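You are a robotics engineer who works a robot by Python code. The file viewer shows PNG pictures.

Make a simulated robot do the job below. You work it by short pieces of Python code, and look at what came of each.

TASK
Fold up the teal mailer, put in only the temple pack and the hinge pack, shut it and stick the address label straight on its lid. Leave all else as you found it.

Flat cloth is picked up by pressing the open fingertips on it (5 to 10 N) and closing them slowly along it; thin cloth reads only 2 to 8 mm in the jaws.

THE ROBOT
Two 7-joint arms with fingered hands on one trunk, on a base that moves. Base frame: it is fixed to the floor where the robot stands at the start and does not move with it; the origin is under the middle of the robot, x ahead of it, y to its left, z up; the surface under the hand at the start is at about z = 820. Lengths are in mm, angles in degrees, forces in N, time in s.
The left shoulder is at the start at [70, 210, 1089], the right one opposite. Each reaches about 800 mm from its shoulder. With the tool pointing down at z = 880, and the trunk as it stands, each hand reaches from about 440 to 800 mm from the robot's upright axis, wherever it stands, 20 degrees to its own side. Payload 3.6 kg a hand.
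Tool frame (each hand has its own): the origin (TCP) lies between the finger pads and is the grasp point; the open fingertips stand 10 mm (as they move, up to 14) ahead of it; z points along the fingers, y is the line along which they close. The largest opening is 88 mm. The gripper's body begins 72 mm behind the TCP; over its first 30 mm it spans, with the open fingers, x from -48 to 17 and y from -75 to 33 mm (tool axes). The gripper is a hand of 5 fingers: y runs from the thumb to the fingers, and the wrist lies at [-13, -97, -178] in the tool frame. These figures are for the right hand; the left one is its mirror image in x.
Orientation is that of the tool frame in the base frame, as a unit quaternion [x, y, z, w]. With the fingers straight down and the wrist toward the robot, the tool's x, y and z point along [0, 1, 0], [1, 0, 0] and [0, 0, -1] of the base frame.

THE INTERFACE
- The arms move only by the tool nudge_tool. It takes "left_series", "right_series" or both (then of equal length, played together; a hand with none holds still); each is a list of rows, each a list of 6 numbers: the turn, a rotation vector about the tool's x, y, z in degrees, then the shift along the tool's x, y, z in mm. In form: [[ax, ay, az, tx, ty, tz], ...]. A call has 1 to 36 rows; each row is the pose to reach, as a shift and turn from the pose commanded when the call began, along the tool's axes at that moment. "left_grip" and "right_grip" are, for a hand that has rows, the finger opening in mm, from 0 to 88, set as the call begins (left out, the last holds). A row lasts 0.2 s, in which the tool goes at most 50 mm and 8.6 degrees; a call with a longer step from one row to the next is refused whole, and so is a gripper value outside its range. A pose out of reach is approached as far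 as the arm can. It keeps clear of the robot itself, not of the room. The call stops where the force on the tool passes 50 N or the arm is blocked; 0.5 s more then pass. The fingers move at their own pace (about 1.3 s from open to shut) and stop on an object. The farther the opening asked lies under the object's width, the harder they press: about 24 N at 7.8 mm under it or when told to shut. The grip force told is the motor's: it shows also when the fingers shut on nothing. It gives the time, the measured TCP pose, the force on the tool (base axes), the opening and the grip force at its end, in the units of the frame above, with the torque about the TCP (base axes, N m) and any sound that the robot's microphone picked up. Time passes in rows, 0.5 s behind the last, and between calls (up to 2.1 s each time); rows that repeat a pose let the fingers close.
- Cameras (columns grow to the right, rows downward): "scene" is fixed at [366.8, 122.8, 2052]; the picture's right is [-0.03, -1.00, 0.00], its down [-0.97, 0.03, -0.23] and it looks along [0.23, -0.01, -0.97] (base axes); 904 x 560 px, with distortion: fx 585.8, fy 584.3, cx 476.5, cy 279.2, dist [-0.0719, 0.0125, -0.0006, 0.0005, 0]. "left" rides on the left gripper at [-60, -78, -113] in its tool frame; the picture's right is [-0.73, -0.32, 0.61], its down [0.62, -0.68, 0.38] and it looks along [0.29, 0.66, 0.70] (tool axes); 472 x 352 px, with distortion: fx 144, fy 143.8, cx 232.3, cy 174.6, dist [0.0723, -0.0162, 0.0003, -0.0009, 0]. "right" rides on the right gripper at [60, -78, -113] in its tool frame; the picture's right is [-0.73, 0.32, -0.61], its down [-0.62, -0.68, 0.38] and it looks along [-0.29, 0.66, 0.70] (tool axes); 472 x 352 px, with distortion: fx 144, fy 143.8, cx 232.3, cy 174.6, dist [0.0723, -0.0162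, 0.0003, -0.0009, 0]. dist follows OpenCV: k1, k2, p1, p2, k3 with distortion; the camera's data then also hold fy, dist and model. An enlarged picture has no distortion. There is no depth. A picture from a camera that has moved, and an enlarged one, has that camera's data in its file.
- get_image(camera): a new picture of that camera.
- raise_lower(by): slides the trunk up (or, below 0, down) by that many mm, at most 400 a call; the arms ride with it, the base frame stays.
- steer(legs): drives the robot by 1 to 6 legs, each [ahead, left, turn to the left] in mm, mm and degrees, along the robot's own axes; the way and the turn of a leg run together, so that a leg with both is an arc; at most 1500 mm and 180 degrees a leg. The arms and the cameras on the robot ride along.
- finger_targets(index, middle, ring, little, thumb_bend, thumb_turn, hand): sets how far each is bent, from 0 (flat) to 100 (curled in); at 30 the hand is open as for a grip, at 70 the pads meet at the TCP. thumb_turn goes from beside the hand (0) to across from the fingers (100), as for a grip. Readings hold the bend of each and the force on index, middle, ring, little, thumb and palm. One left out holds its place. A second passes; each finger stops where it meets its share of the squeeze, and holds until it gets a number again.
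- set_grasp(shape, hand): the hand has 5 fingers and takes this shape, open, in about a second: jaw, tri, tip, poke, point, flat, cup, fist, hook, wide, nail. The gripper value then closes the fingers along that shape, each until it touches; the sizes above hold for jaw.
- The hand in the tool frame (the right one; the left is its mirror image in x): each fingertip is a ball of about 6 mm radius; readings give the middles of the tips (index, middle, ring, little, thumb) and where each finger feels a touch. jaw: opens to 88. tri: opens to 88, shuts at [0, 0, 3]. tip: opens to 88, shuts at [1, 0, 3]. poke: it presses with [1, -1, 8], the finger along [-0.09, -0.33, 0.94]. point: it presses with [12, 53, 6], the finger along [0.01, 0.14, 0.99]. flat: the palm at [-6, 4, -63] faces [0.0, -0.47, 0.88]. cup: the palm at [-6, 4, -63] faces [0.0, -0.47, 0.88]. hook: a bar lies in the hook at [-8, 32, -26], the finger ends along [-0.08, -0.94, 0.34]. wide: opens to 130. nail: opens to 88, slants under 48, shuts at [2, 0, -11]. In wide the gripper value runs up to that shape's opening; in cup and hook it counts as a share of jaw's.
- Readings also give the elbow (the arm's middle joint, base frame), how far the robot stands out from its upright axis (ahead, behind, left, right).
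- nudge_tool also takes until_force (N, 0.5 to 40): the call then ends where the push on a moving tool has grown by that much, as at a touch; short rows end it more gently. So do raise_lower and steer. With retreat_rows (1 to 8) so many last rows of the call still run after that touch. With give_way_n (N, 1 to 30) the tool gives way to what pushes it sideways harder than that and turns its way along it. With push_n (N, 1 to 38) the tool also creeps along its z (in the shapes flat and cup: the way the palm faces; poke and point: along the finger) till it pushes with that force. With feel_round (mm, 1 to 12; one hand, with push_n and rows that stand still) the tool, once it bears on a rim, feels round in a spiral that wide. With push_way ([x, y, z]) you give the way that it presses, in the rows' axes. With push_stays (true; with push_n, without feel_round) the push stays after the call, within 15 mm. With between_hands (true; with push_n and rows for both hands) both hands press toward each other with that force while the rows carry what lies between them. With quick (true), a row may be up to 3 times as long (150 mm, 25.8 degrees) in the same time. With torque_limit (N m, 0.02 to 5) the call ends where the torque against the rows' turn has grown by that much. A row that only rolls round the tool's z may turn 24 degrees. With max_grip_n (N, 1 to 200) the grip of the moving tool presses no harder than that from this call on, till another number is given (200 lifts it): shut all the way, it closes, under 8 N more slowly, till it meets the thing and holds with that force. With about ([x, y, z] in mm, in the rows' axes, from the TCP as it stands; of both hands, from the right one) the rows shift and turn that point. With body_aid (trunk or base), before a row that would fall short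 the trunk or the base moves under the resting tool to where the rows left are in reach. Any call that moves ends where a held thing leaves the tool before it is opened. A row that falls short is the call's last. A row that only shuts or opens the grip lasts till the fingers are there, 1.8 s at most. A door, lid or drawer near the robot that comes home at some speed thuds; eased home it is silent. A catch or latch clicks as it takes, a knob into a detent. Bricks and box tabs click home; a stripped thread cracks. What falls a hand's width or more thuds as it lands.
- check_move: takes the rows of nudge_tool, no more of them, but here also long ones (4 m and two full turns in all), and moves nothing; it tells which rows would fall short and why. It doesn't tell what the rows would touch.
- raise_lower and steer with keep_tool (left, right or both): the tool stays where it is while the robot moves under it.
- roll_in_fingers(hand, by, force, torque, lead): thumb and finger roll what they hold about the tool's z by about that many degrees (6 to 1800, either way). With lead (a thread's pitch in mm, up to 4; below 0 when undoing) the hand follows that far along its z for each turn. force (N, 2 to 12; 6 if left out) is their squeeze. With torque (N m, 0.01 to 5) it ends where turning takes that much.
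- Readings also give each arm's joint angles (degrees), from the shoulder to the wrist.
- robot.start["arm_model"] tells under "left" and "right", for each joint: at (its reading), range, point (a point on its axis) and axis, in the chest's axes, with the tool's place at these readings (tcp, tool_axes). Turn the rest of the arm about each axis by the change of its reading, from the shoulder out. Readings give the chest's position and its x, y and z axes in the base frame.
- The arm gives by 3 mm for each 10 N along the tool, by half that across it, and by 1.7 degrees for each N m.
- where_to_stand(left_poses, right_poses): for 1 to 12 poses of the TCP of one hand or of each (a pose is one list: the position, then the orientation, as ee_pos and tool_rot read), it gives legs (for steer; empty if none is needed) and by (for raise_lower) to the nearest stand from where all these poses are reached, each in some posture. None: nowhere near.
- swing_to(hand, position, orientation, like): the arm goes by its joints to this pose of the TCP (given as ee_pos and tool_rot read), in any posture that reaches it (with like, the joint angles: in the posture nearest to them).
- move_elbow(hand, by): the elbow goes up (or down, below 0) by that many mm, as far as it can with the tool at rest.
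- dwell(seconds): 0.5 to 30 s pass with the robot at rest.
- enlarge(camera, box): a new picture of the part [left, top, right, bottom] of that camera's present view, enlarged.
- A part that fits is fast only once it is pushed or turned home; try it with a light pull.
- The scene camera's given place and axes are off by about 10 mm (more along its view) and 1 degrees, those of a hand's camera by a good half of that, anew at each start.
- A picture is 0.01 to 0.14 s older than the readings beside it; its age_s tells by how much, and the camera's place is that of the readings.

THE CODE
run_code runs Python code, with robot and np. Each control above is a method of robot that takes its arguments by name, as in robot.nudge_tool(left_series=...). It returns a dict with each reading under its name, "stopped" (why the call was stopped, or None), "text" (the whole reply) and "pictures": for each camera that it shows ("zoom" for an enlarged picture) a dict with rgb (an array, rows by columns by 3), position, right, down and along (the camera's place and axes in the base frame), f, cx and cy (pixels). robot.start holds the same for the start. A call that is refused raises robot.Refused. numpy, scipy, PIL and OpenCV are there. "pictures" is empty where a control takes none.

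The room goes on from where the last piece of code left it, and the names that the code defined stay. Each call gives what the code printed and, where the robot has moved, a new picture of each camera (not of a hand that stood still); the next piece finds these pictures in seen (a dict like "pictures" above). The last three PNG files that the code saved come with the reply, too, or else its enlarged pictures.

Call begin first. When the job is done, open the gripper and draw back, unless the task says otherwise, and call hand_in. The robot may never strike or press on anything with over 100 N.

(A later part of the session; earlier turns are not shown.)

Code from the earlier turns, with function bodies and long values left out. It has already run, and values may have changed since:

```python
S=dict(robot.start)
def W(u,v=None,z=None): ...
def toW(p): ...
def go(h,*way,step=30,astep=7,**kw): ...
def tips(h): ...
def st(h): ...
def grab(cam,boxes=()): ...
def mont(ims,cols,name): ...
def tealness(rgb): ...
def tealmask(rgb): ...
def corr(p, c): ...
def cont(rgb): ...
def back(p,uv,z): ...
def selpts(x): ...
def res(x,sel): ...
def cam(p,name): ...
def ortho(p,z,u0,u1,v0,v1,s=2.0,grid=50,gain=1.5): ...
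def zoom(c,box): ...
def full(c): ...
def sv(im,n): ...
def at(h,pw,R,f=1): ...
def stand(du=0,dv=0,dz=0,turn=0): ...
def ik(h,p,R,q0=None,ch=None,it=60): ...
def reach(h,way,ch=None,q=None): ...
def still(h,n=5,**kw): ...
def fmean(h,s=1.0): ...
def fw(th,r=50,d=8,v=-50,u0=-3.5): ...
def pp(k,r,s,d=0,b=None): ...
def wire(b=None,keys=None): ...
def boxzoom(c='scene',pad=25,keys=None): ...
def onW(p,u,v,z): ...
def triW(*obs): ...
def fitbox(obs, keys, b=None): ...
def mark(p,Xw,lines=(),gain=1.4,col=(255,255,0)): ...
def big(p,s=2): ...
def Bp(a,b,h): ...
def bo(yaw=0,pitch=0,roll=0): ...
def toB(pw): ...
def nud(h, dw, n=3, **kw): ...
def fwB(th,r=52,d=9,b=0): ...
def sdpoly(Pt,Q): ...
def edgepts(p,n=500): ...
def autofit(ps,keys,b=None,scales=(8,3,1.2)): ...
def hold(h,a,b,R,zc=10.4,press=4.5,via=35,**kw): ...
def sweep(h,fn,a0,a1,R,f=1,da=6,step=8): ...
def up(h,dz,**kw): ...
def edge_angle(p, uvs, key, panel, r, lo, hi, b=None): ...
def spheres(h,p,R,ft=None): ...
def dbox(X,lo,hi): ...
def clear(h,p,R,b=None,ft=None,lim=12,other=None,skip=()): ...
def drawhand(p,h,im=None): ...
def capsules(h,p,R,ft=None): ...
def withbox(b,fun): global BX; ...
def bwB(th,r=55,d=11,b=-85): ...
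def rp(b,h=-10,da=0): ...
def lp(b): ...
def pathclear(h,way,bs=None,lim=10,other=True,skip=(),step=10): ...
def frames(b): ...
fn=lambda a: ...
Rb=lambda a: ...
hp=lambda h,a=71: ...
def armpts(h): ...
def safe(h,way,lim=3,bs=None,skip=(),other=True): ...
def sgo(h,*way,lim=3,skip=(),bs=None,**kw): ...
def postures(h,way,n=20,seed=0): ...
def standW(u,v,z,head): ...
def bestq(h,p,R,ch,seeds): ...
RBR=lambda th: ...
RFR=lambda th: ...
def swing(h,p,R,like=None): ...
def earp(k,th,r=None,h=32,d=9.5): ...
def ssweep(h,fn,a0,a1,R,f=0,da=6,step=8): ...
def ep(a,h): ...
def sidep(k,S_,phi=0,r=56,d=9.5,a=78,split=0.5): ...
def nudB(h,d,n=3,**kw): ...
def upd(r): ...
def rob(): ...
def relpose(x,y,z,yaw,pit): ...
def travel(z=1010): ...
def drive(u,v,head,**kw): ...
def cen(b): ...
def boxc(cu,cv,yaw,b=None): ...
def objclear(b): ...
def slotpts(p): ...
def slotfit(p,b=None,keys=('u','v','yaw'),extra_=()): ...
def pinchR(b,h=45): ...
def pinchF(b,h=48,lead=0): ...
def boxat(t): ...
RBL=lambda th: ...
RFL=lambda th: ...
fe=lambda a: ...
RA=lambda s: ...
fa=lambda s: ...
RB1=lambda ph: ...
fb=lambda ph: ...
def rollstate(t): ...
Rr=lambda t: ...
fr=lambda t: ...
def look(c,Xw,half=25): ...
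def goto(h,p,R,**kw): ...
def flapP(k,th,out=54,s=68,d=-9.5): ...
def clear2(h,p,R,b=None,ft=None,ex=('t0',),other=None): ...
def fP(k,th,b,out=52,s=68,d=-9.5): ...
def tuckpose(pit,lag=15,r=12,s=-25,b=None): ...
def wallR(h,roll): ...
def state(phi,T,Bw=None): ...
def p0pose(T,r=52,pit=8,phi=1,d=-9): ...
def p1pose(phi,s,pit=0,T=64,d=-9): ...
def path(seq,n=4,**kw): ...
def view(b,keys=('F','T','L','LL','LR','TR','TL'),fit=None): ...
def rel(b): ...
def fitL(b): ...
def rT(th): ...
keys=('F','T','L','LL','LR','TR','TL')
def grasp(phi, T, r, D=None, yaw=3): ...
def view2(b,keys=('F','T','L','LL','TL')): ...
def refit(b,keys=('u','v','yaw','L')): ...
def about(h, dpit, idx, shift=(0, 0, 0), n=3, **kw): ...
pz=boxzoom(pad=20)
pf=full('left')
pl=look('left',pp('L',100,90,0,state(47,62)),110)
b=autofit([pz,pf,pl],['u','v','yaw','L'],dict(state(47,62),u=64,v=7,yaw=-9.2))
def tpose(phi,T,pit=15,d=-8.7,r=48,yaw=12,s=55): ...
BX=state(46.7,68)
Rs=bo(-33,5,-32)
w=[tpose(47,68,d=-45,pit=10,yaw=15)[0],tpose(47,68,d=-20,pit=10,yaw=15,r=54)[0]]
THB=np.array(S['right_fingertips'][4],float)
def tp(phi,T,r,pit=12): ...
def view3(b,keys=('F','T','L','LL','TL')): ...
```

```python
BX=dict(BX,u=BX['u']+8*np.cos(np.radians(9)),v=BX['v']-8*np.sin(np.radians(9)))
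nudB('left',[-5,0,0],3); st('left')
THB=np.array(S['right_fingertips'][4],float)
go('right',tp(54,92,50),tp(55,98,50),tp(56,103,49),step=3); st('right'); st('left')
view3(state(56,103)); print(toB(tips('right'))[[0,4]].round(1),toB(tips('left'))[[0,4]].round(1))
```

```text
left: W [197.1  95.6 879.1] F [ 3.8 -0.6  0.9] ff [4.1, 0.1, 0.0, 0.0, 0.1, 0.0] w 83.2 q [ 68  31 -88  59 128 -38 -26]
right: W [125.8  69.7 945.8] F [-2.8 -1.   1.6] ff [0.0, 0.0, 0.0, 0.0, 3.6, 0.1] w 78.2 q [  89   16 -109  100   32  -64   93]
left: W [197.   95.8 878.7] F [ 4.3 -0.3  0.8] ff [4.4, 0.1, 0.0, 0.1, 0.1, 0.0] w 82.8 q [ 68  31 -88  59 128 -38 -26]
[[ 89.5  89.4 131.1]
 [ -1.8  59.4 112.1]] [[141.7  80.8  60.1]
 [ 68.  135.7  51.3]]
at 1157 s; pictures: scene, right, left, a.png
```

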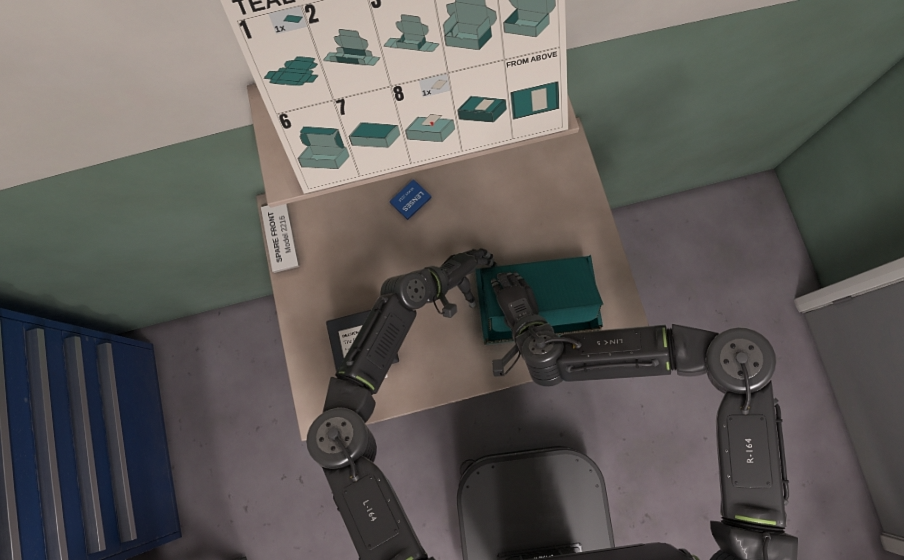

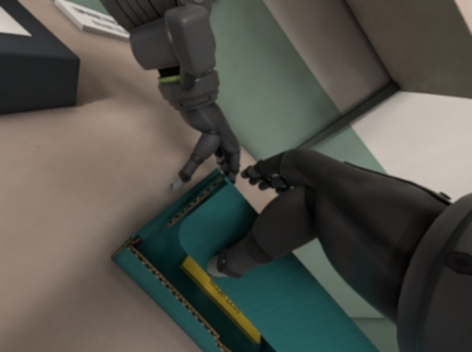

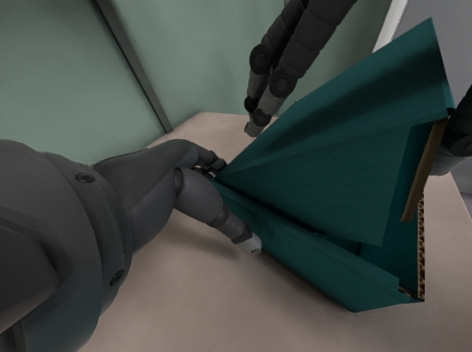

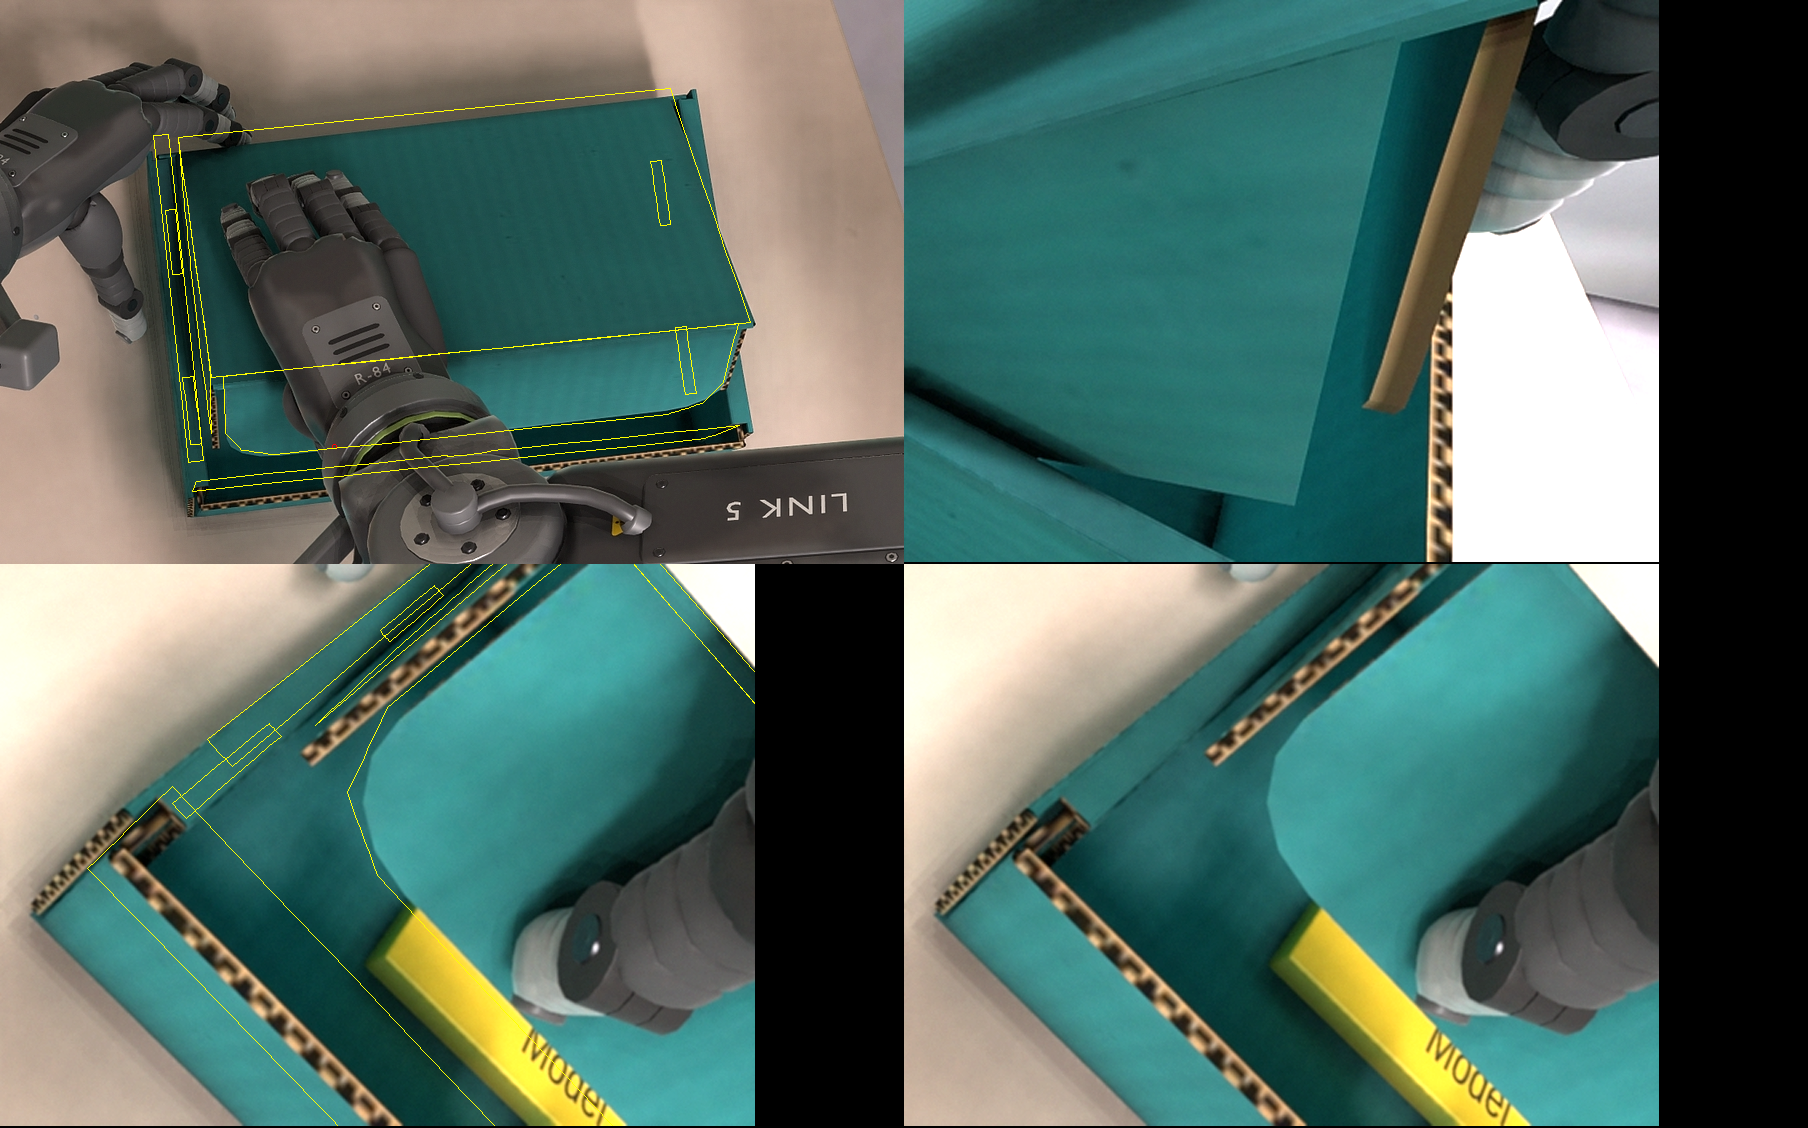

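```python
BX=dict(BX,u=BX['u']-9.5,v=BX['v']+1.5,yaw=BX['yaw']+0.3)
print(toB(tips('right'))[[0,4]].round(1))
THB=np.array(S['right_fingertips'][4],float)
way=[tp(57,109,49,12),tp(60,107,48,13),tp(63,105,47,14),tp(66.5,103,46,15)]
print([toB(toW(p+R@THB)).round(1) for p,R in way],[toB(toW(p+R@np.array(S['right_fingertips'][1]))).round(1) for p,R in way])
go('right',*way,step=3); st('right'); st('left')
view3(state(66,103)); print(toB(tips('right'))[[0,4]].round(1),toB(tips('left'))[[0,4]].round(1))
```

```text
[[ 99.6  88.9 131.1]
 [  8.1  59.4 112.1]]
[array([  3.1,  60. , 107.1]), array([  0.1,  60. , 101.2]), array([-2.5, 60. , 95.2]), array([-4.9, 60. , 87.7])] [array([ 99. ,  76.6, 126. ]), array([ 95.8,  76.5, 121.9]), array([ 92.8,  76.4, 117.5]), array([ 89.9,  76.3, 111.7])]
right: W [113.7  73.9 923.1] F [-0.7 -0.3  0.7] ff [0.0, 0.0, 0.0, 0.0, 1.5, 0.0] w 77.2 q [  86   16 -112  102   24  -66   99]
left: W [195.5  94.8 879.3] F [2.  0.3 1.6] ff [1.7, 0.0, 0.1, 0.0, 0.1, 0.0] w 83.2 q [ 68  31 -88  59 128 -38 -25]
[[ 86.7  91.  111. ]
 [ -3.   63.5  87.4]] [[149.7  79.8  60.4]
 [ 77.2 134.3  51.8]]
at 1163 s; pictures: scene, right, a.png
```

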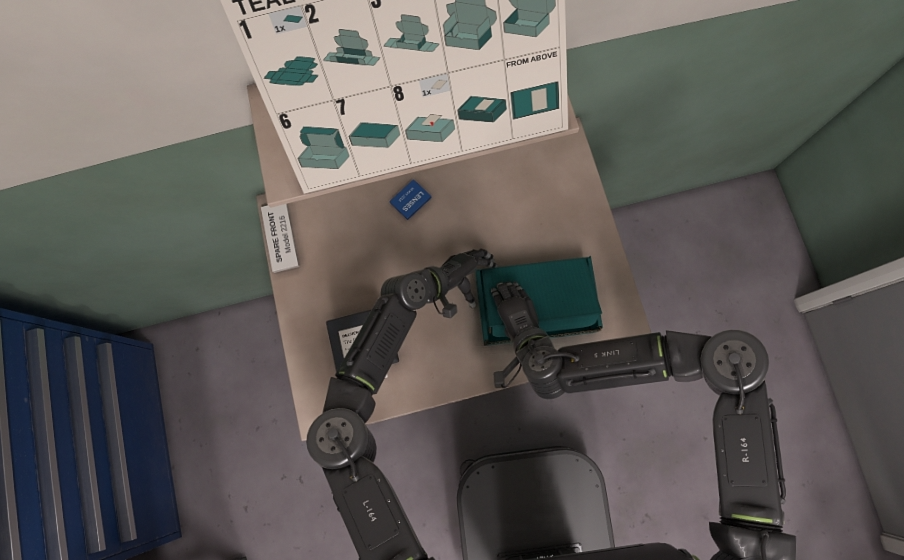

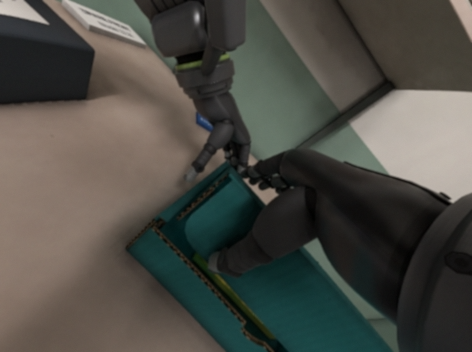

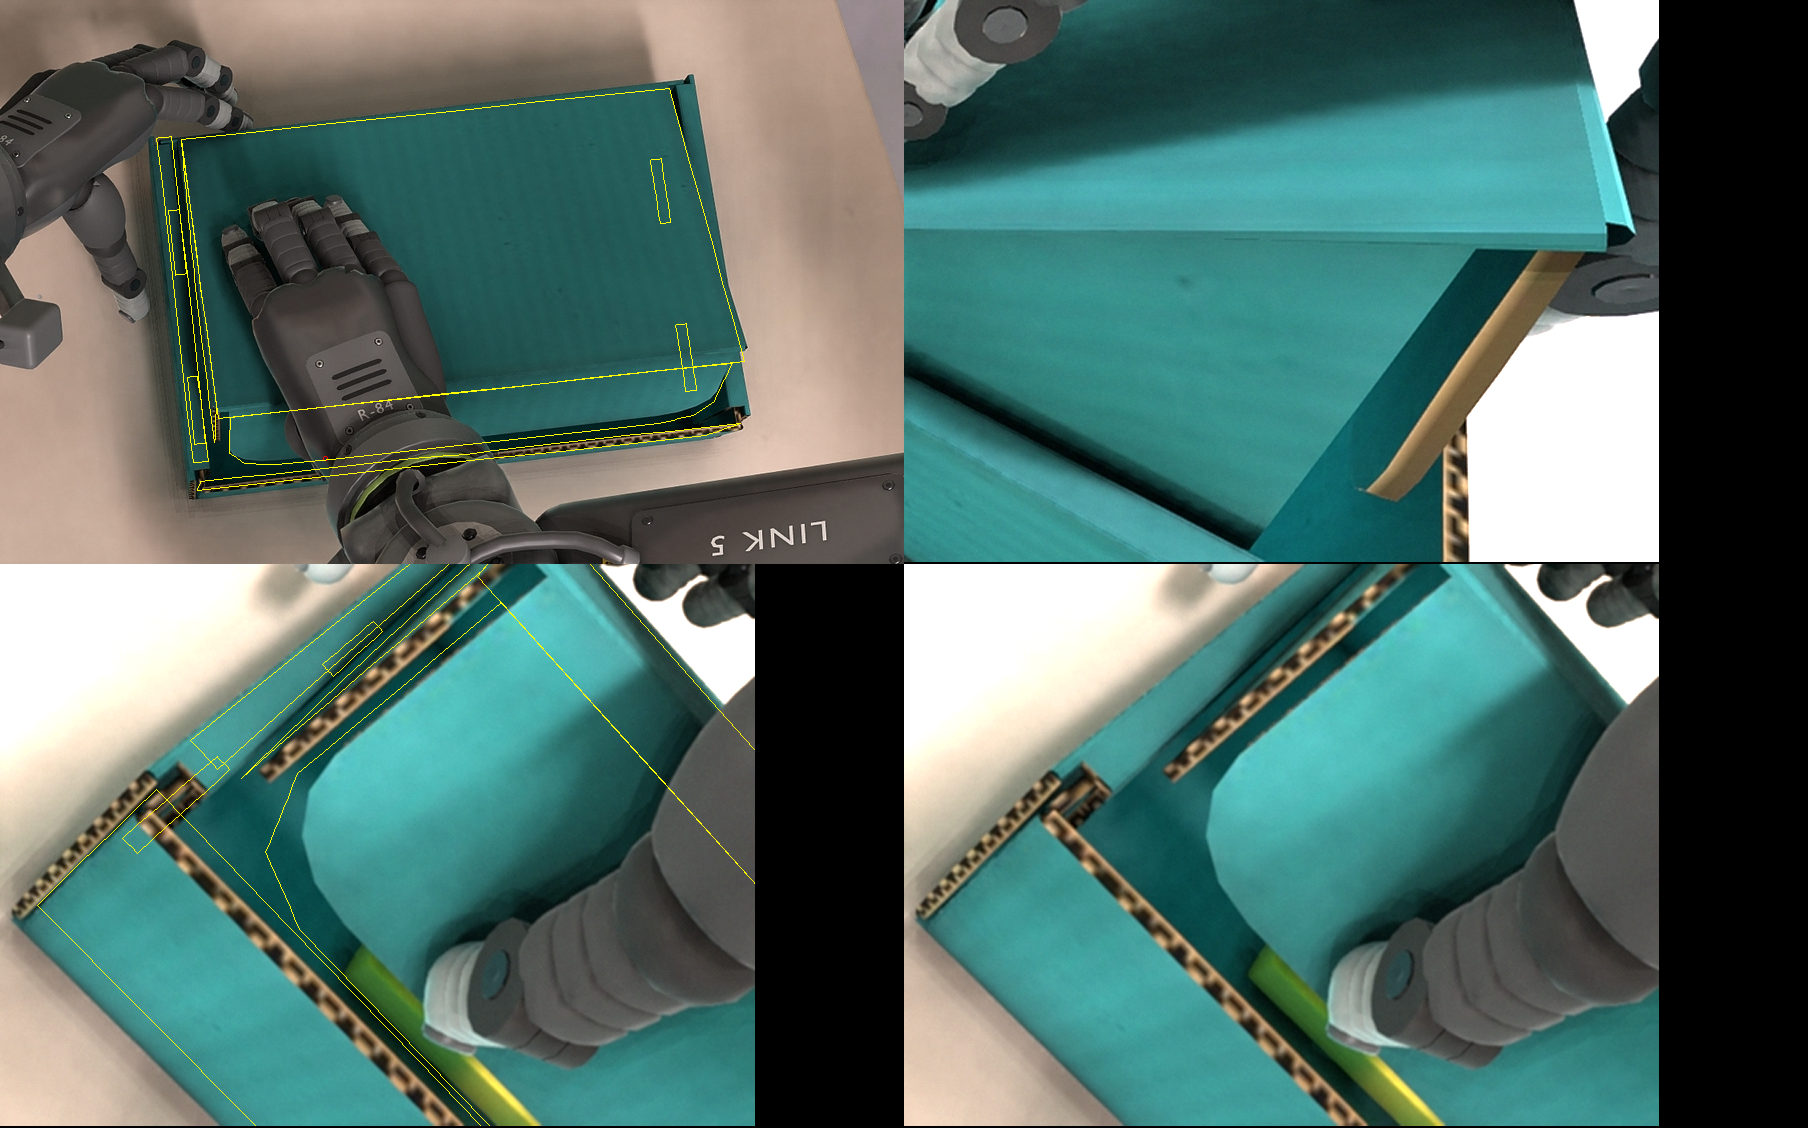

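```python
about('right',-7,4,(0,0,0),n=7); st('right'); st('left')
view3(state(71,100)); print(toB(tips('right'))[[0,1,4]].round(1),toB(tips('left'))[[0,4]].round(1))
```

```text
right: W [114.8  72.7 920.8] F [-3.2 -0.9  5.3] ff [2.8, 2.3, 0.0, 0.0, 1.8, 0.0] w 78.2 q [  87   16 -110   99   33  -62   94]
left: W [195.2  94.8 879.2] F [ 1.4 -0.7  0.3] ff [1.9, 0.1, 0.0, 0.0, 0.0, 0.0] w 83.3 q [ 68  31 -88  59 128 -38 -26]
[[ 88.8  90.5 104.9]
 [ 93.1  76.6 103.3]
 [ -2.5  61.4  90.7]] [[150.2  78.9  59.7]
 [ 76.9 134.2  51.7]]
at 1169 s; pictures: scene, right, a.png
```

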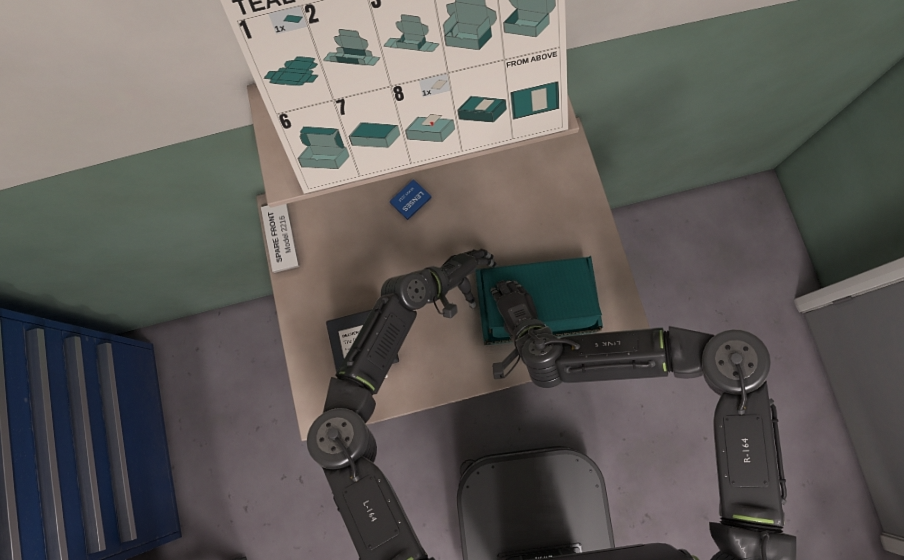

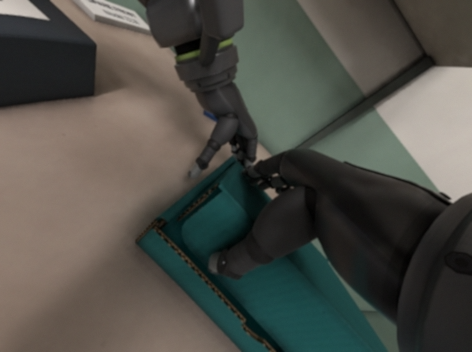

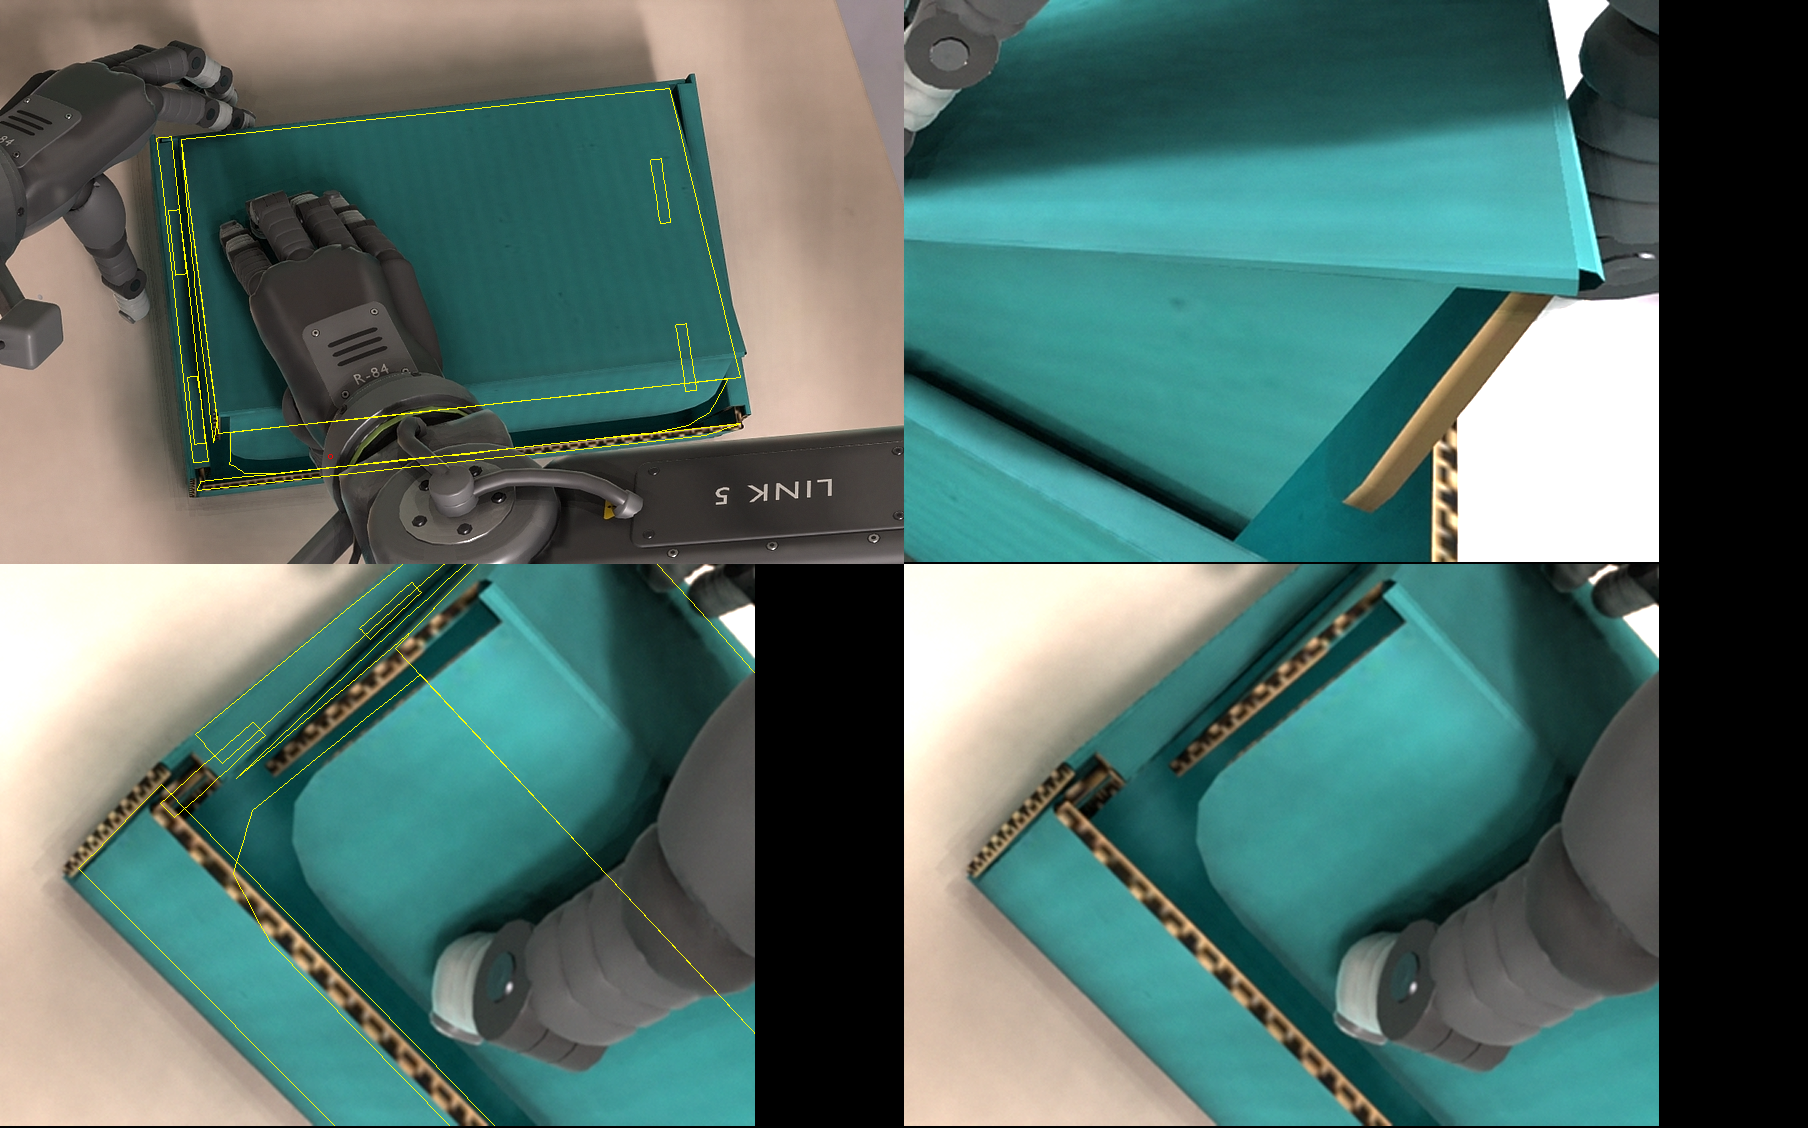

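```python
about('right',-4.5,4,(-1,0,-1),n=5); st('right'); st('left')
view3(state(70,102)); print(toB(tips('right'))[[0,1,4]].round(1),toB(tips('left'))[[0,4]].round(1))
```

```text
right: W [114.1  72.9 915.4] F [-3.1  0.5  7.7] ff [0.4, 7.9, 0.1, 0.1, 2.5, 0.0] w 78.2 q [  87   15 -109   97   39  -60   91]
left: W [194.7  95.6 879.1] F [2.3 0.2 0. ] ff [1.6, 0.0, 0.0, 0.0, 0.0, 0.0] w 83.2 q [ 68  31 -88  59 128 -38 -26]
[[89.6 90.  96.5]
 [94.1 76.9 95. ]
 [-3.8 62.6 88.6]] [[150.   79.5  60.2]
 [ 76.2 134.9  51.6]]
at 1175 s; pictures: scene, right, a.png
```

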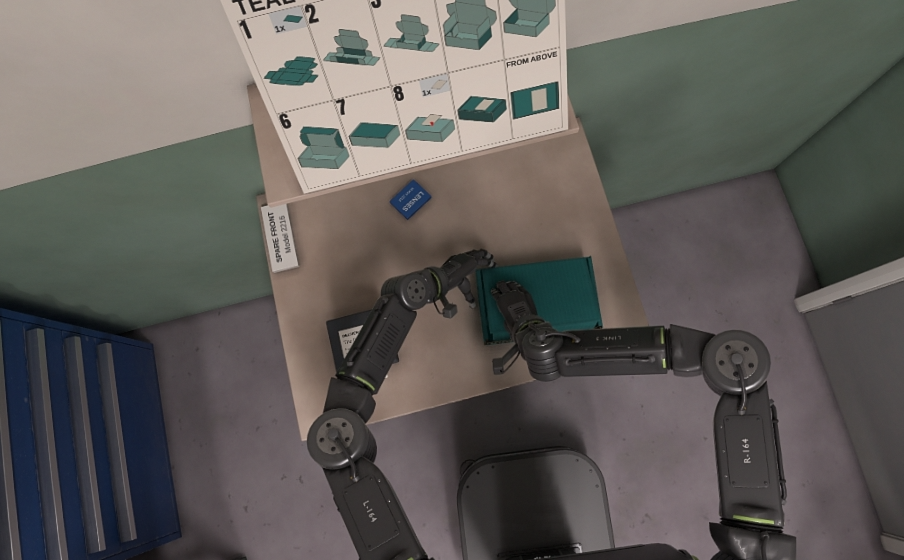

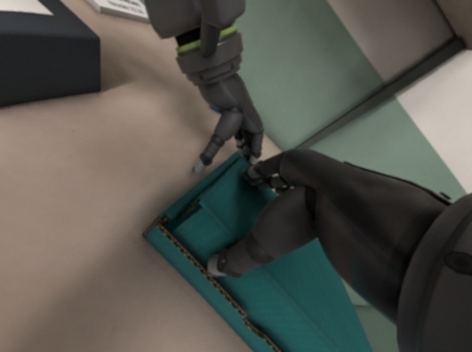

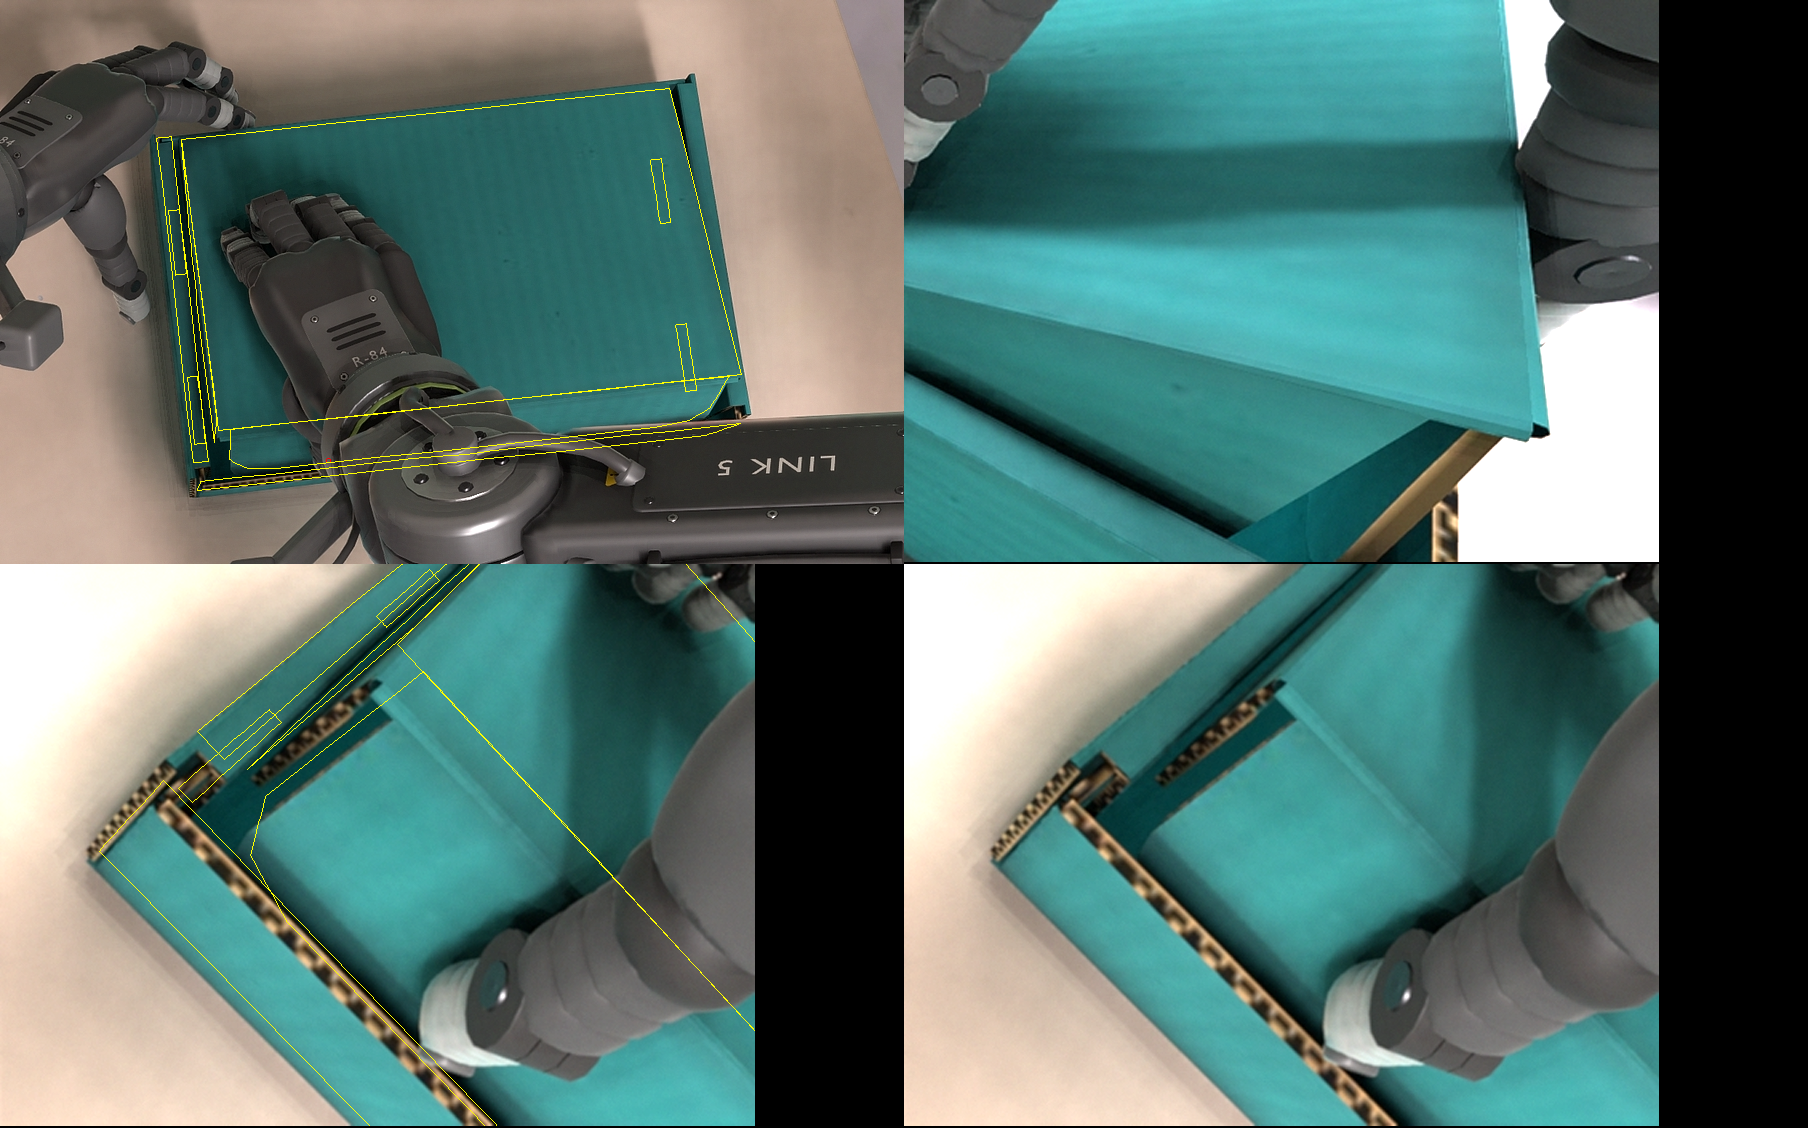

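```python
about('right',-2,1,(-14,0,1),n=5); st('right')
nudB('right',[-3,0,40],6); st('right')
nudB('left',[14,6,0],3); nudB('left',[10,35,45],5)
sgo('left',(W(Bp(60,235,130)),bo(-25,15,-22)),bs=state(72,100),step=15)
w=[(W(Bp(15,-5,150)),bo(15,8))]; go('right',*w,right_grip=0,step=15); st('right')
b=refit(state(73,98),keys=('u','v','yaw','L')); b['T']=98; view(b)
```

```text
right: W [101.9  74.1 916.2] F [ 0.4 -0.9  1.9] ff [0.1, 2.3, 0.0, 0.0, 0.0, 0.1] w 80.1 q [  87   16 -110   98   41  -60   91]
right: W [ 99.   74.9 955.8] F [-0.  -0.1 -0.1] ff [0.1, 0.1, 0.1, 0.0, 0.0, 0.0] w 82.1 q [  91   17 -107  102   46  -63   89]
right: W [ 77.7   1.3 970.8] F [-0.4 -0.8  0.4] ff [0.0, 0.0, 0.0, 0.1, 0.1, 0.0] w 49.9 q [  93   31 -110  116   37  -64   90]
{'u': 59.1, 'v': 2.4, 'yaw': -6.7, 'L': 72.7, 'T': 98.9} inl 0.55
at 1191 s; pictures: scene, right, left, a.png
```

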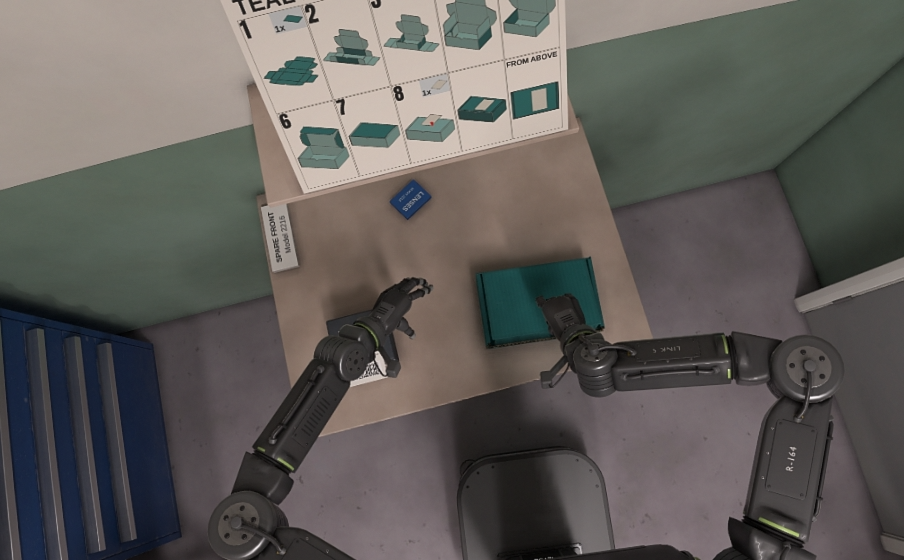

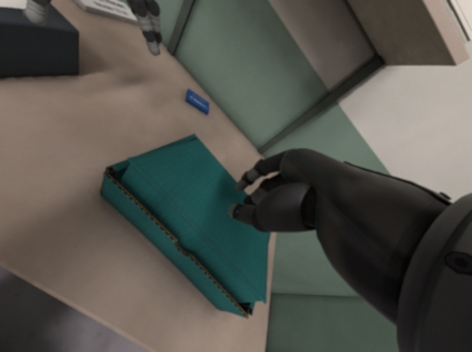

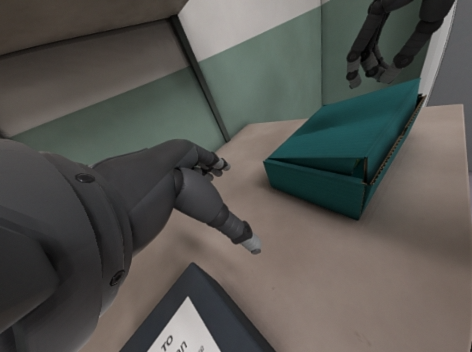

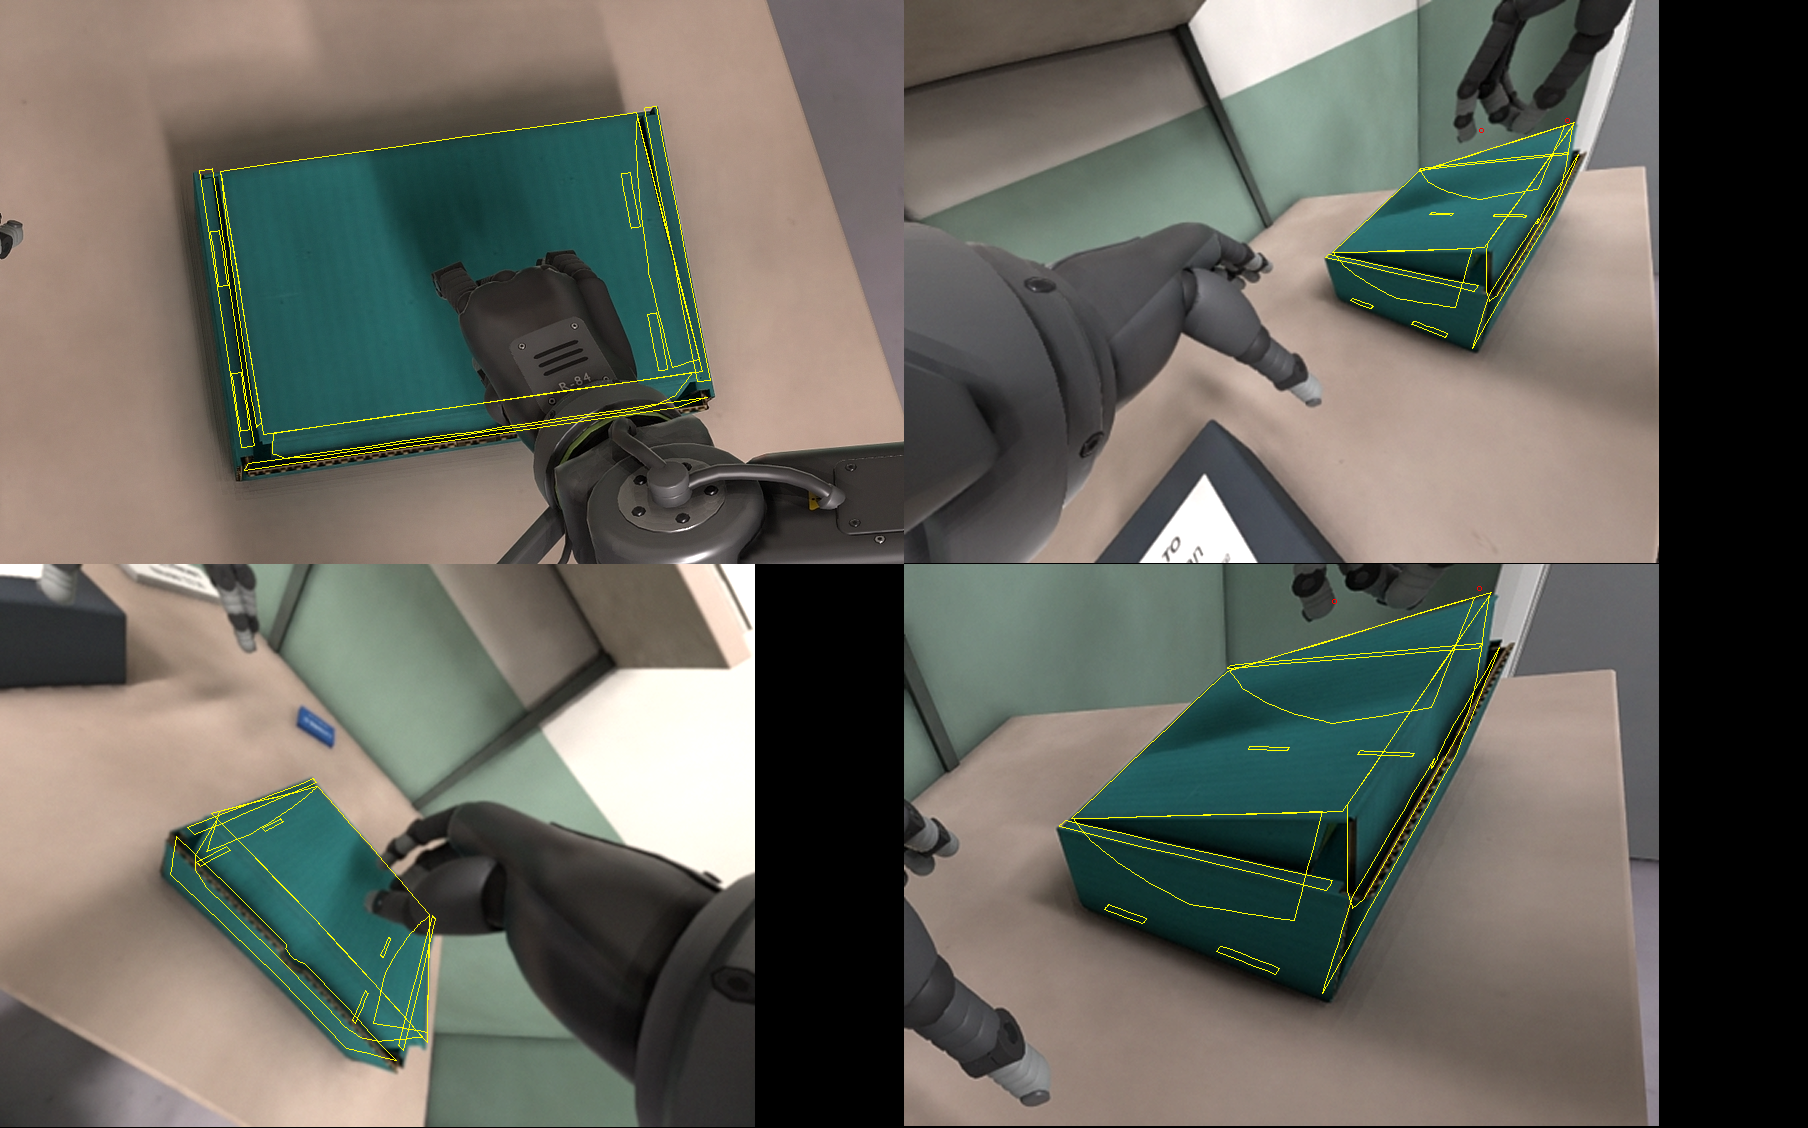

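```python
BX=dict(b,u=57); still('right',5); st('right')
Rq=bo(15,4)
goto('right',W(Bp(30,6,125)),Rq,step=10)
r=nudB('right',[0,0,-45],15,until_force=7); print(r['stopped']); st('right'); print(toB(tips('right')).round(1))
pl=look('left',Bp(40,60,75),70); pz=boxzoom(pad=15); pr=look('right',Bp(10,60,75),70)
mont([mark(pz,[]),mark(big(pl,1.6),[],gain=1.8),mark(big(pr,1.6),[],gain=1.8)],2,'a.png')
```

```text
right: W [ 77.7   1.4 971. ] F [-0.1  0.2 -0.6] ff [0.0, 0.0, 0.1, 0.0, 0.0, 0.1] w 0.0 q [  93   31 -110  116   37  -65   90]
None
right: W [ 88.6   4.9 902.4] F [-0.2  0.3  0.9] ff [0.0, 0.0, 0.0, 0.0, 0.0, 0.0] w 0.0 q [  87   27 -114  106   34  -57   88]
[[ 27.3  10.4  79.8]
 [ 27.3  -3.5  81.4]
 [ 38.5 -15.7  80.8]
 [ 44.  -27.8  91.1]
 [ 46.8  12.5  88.6]]
at 1199 s; pictures: scene, right, a.png
```

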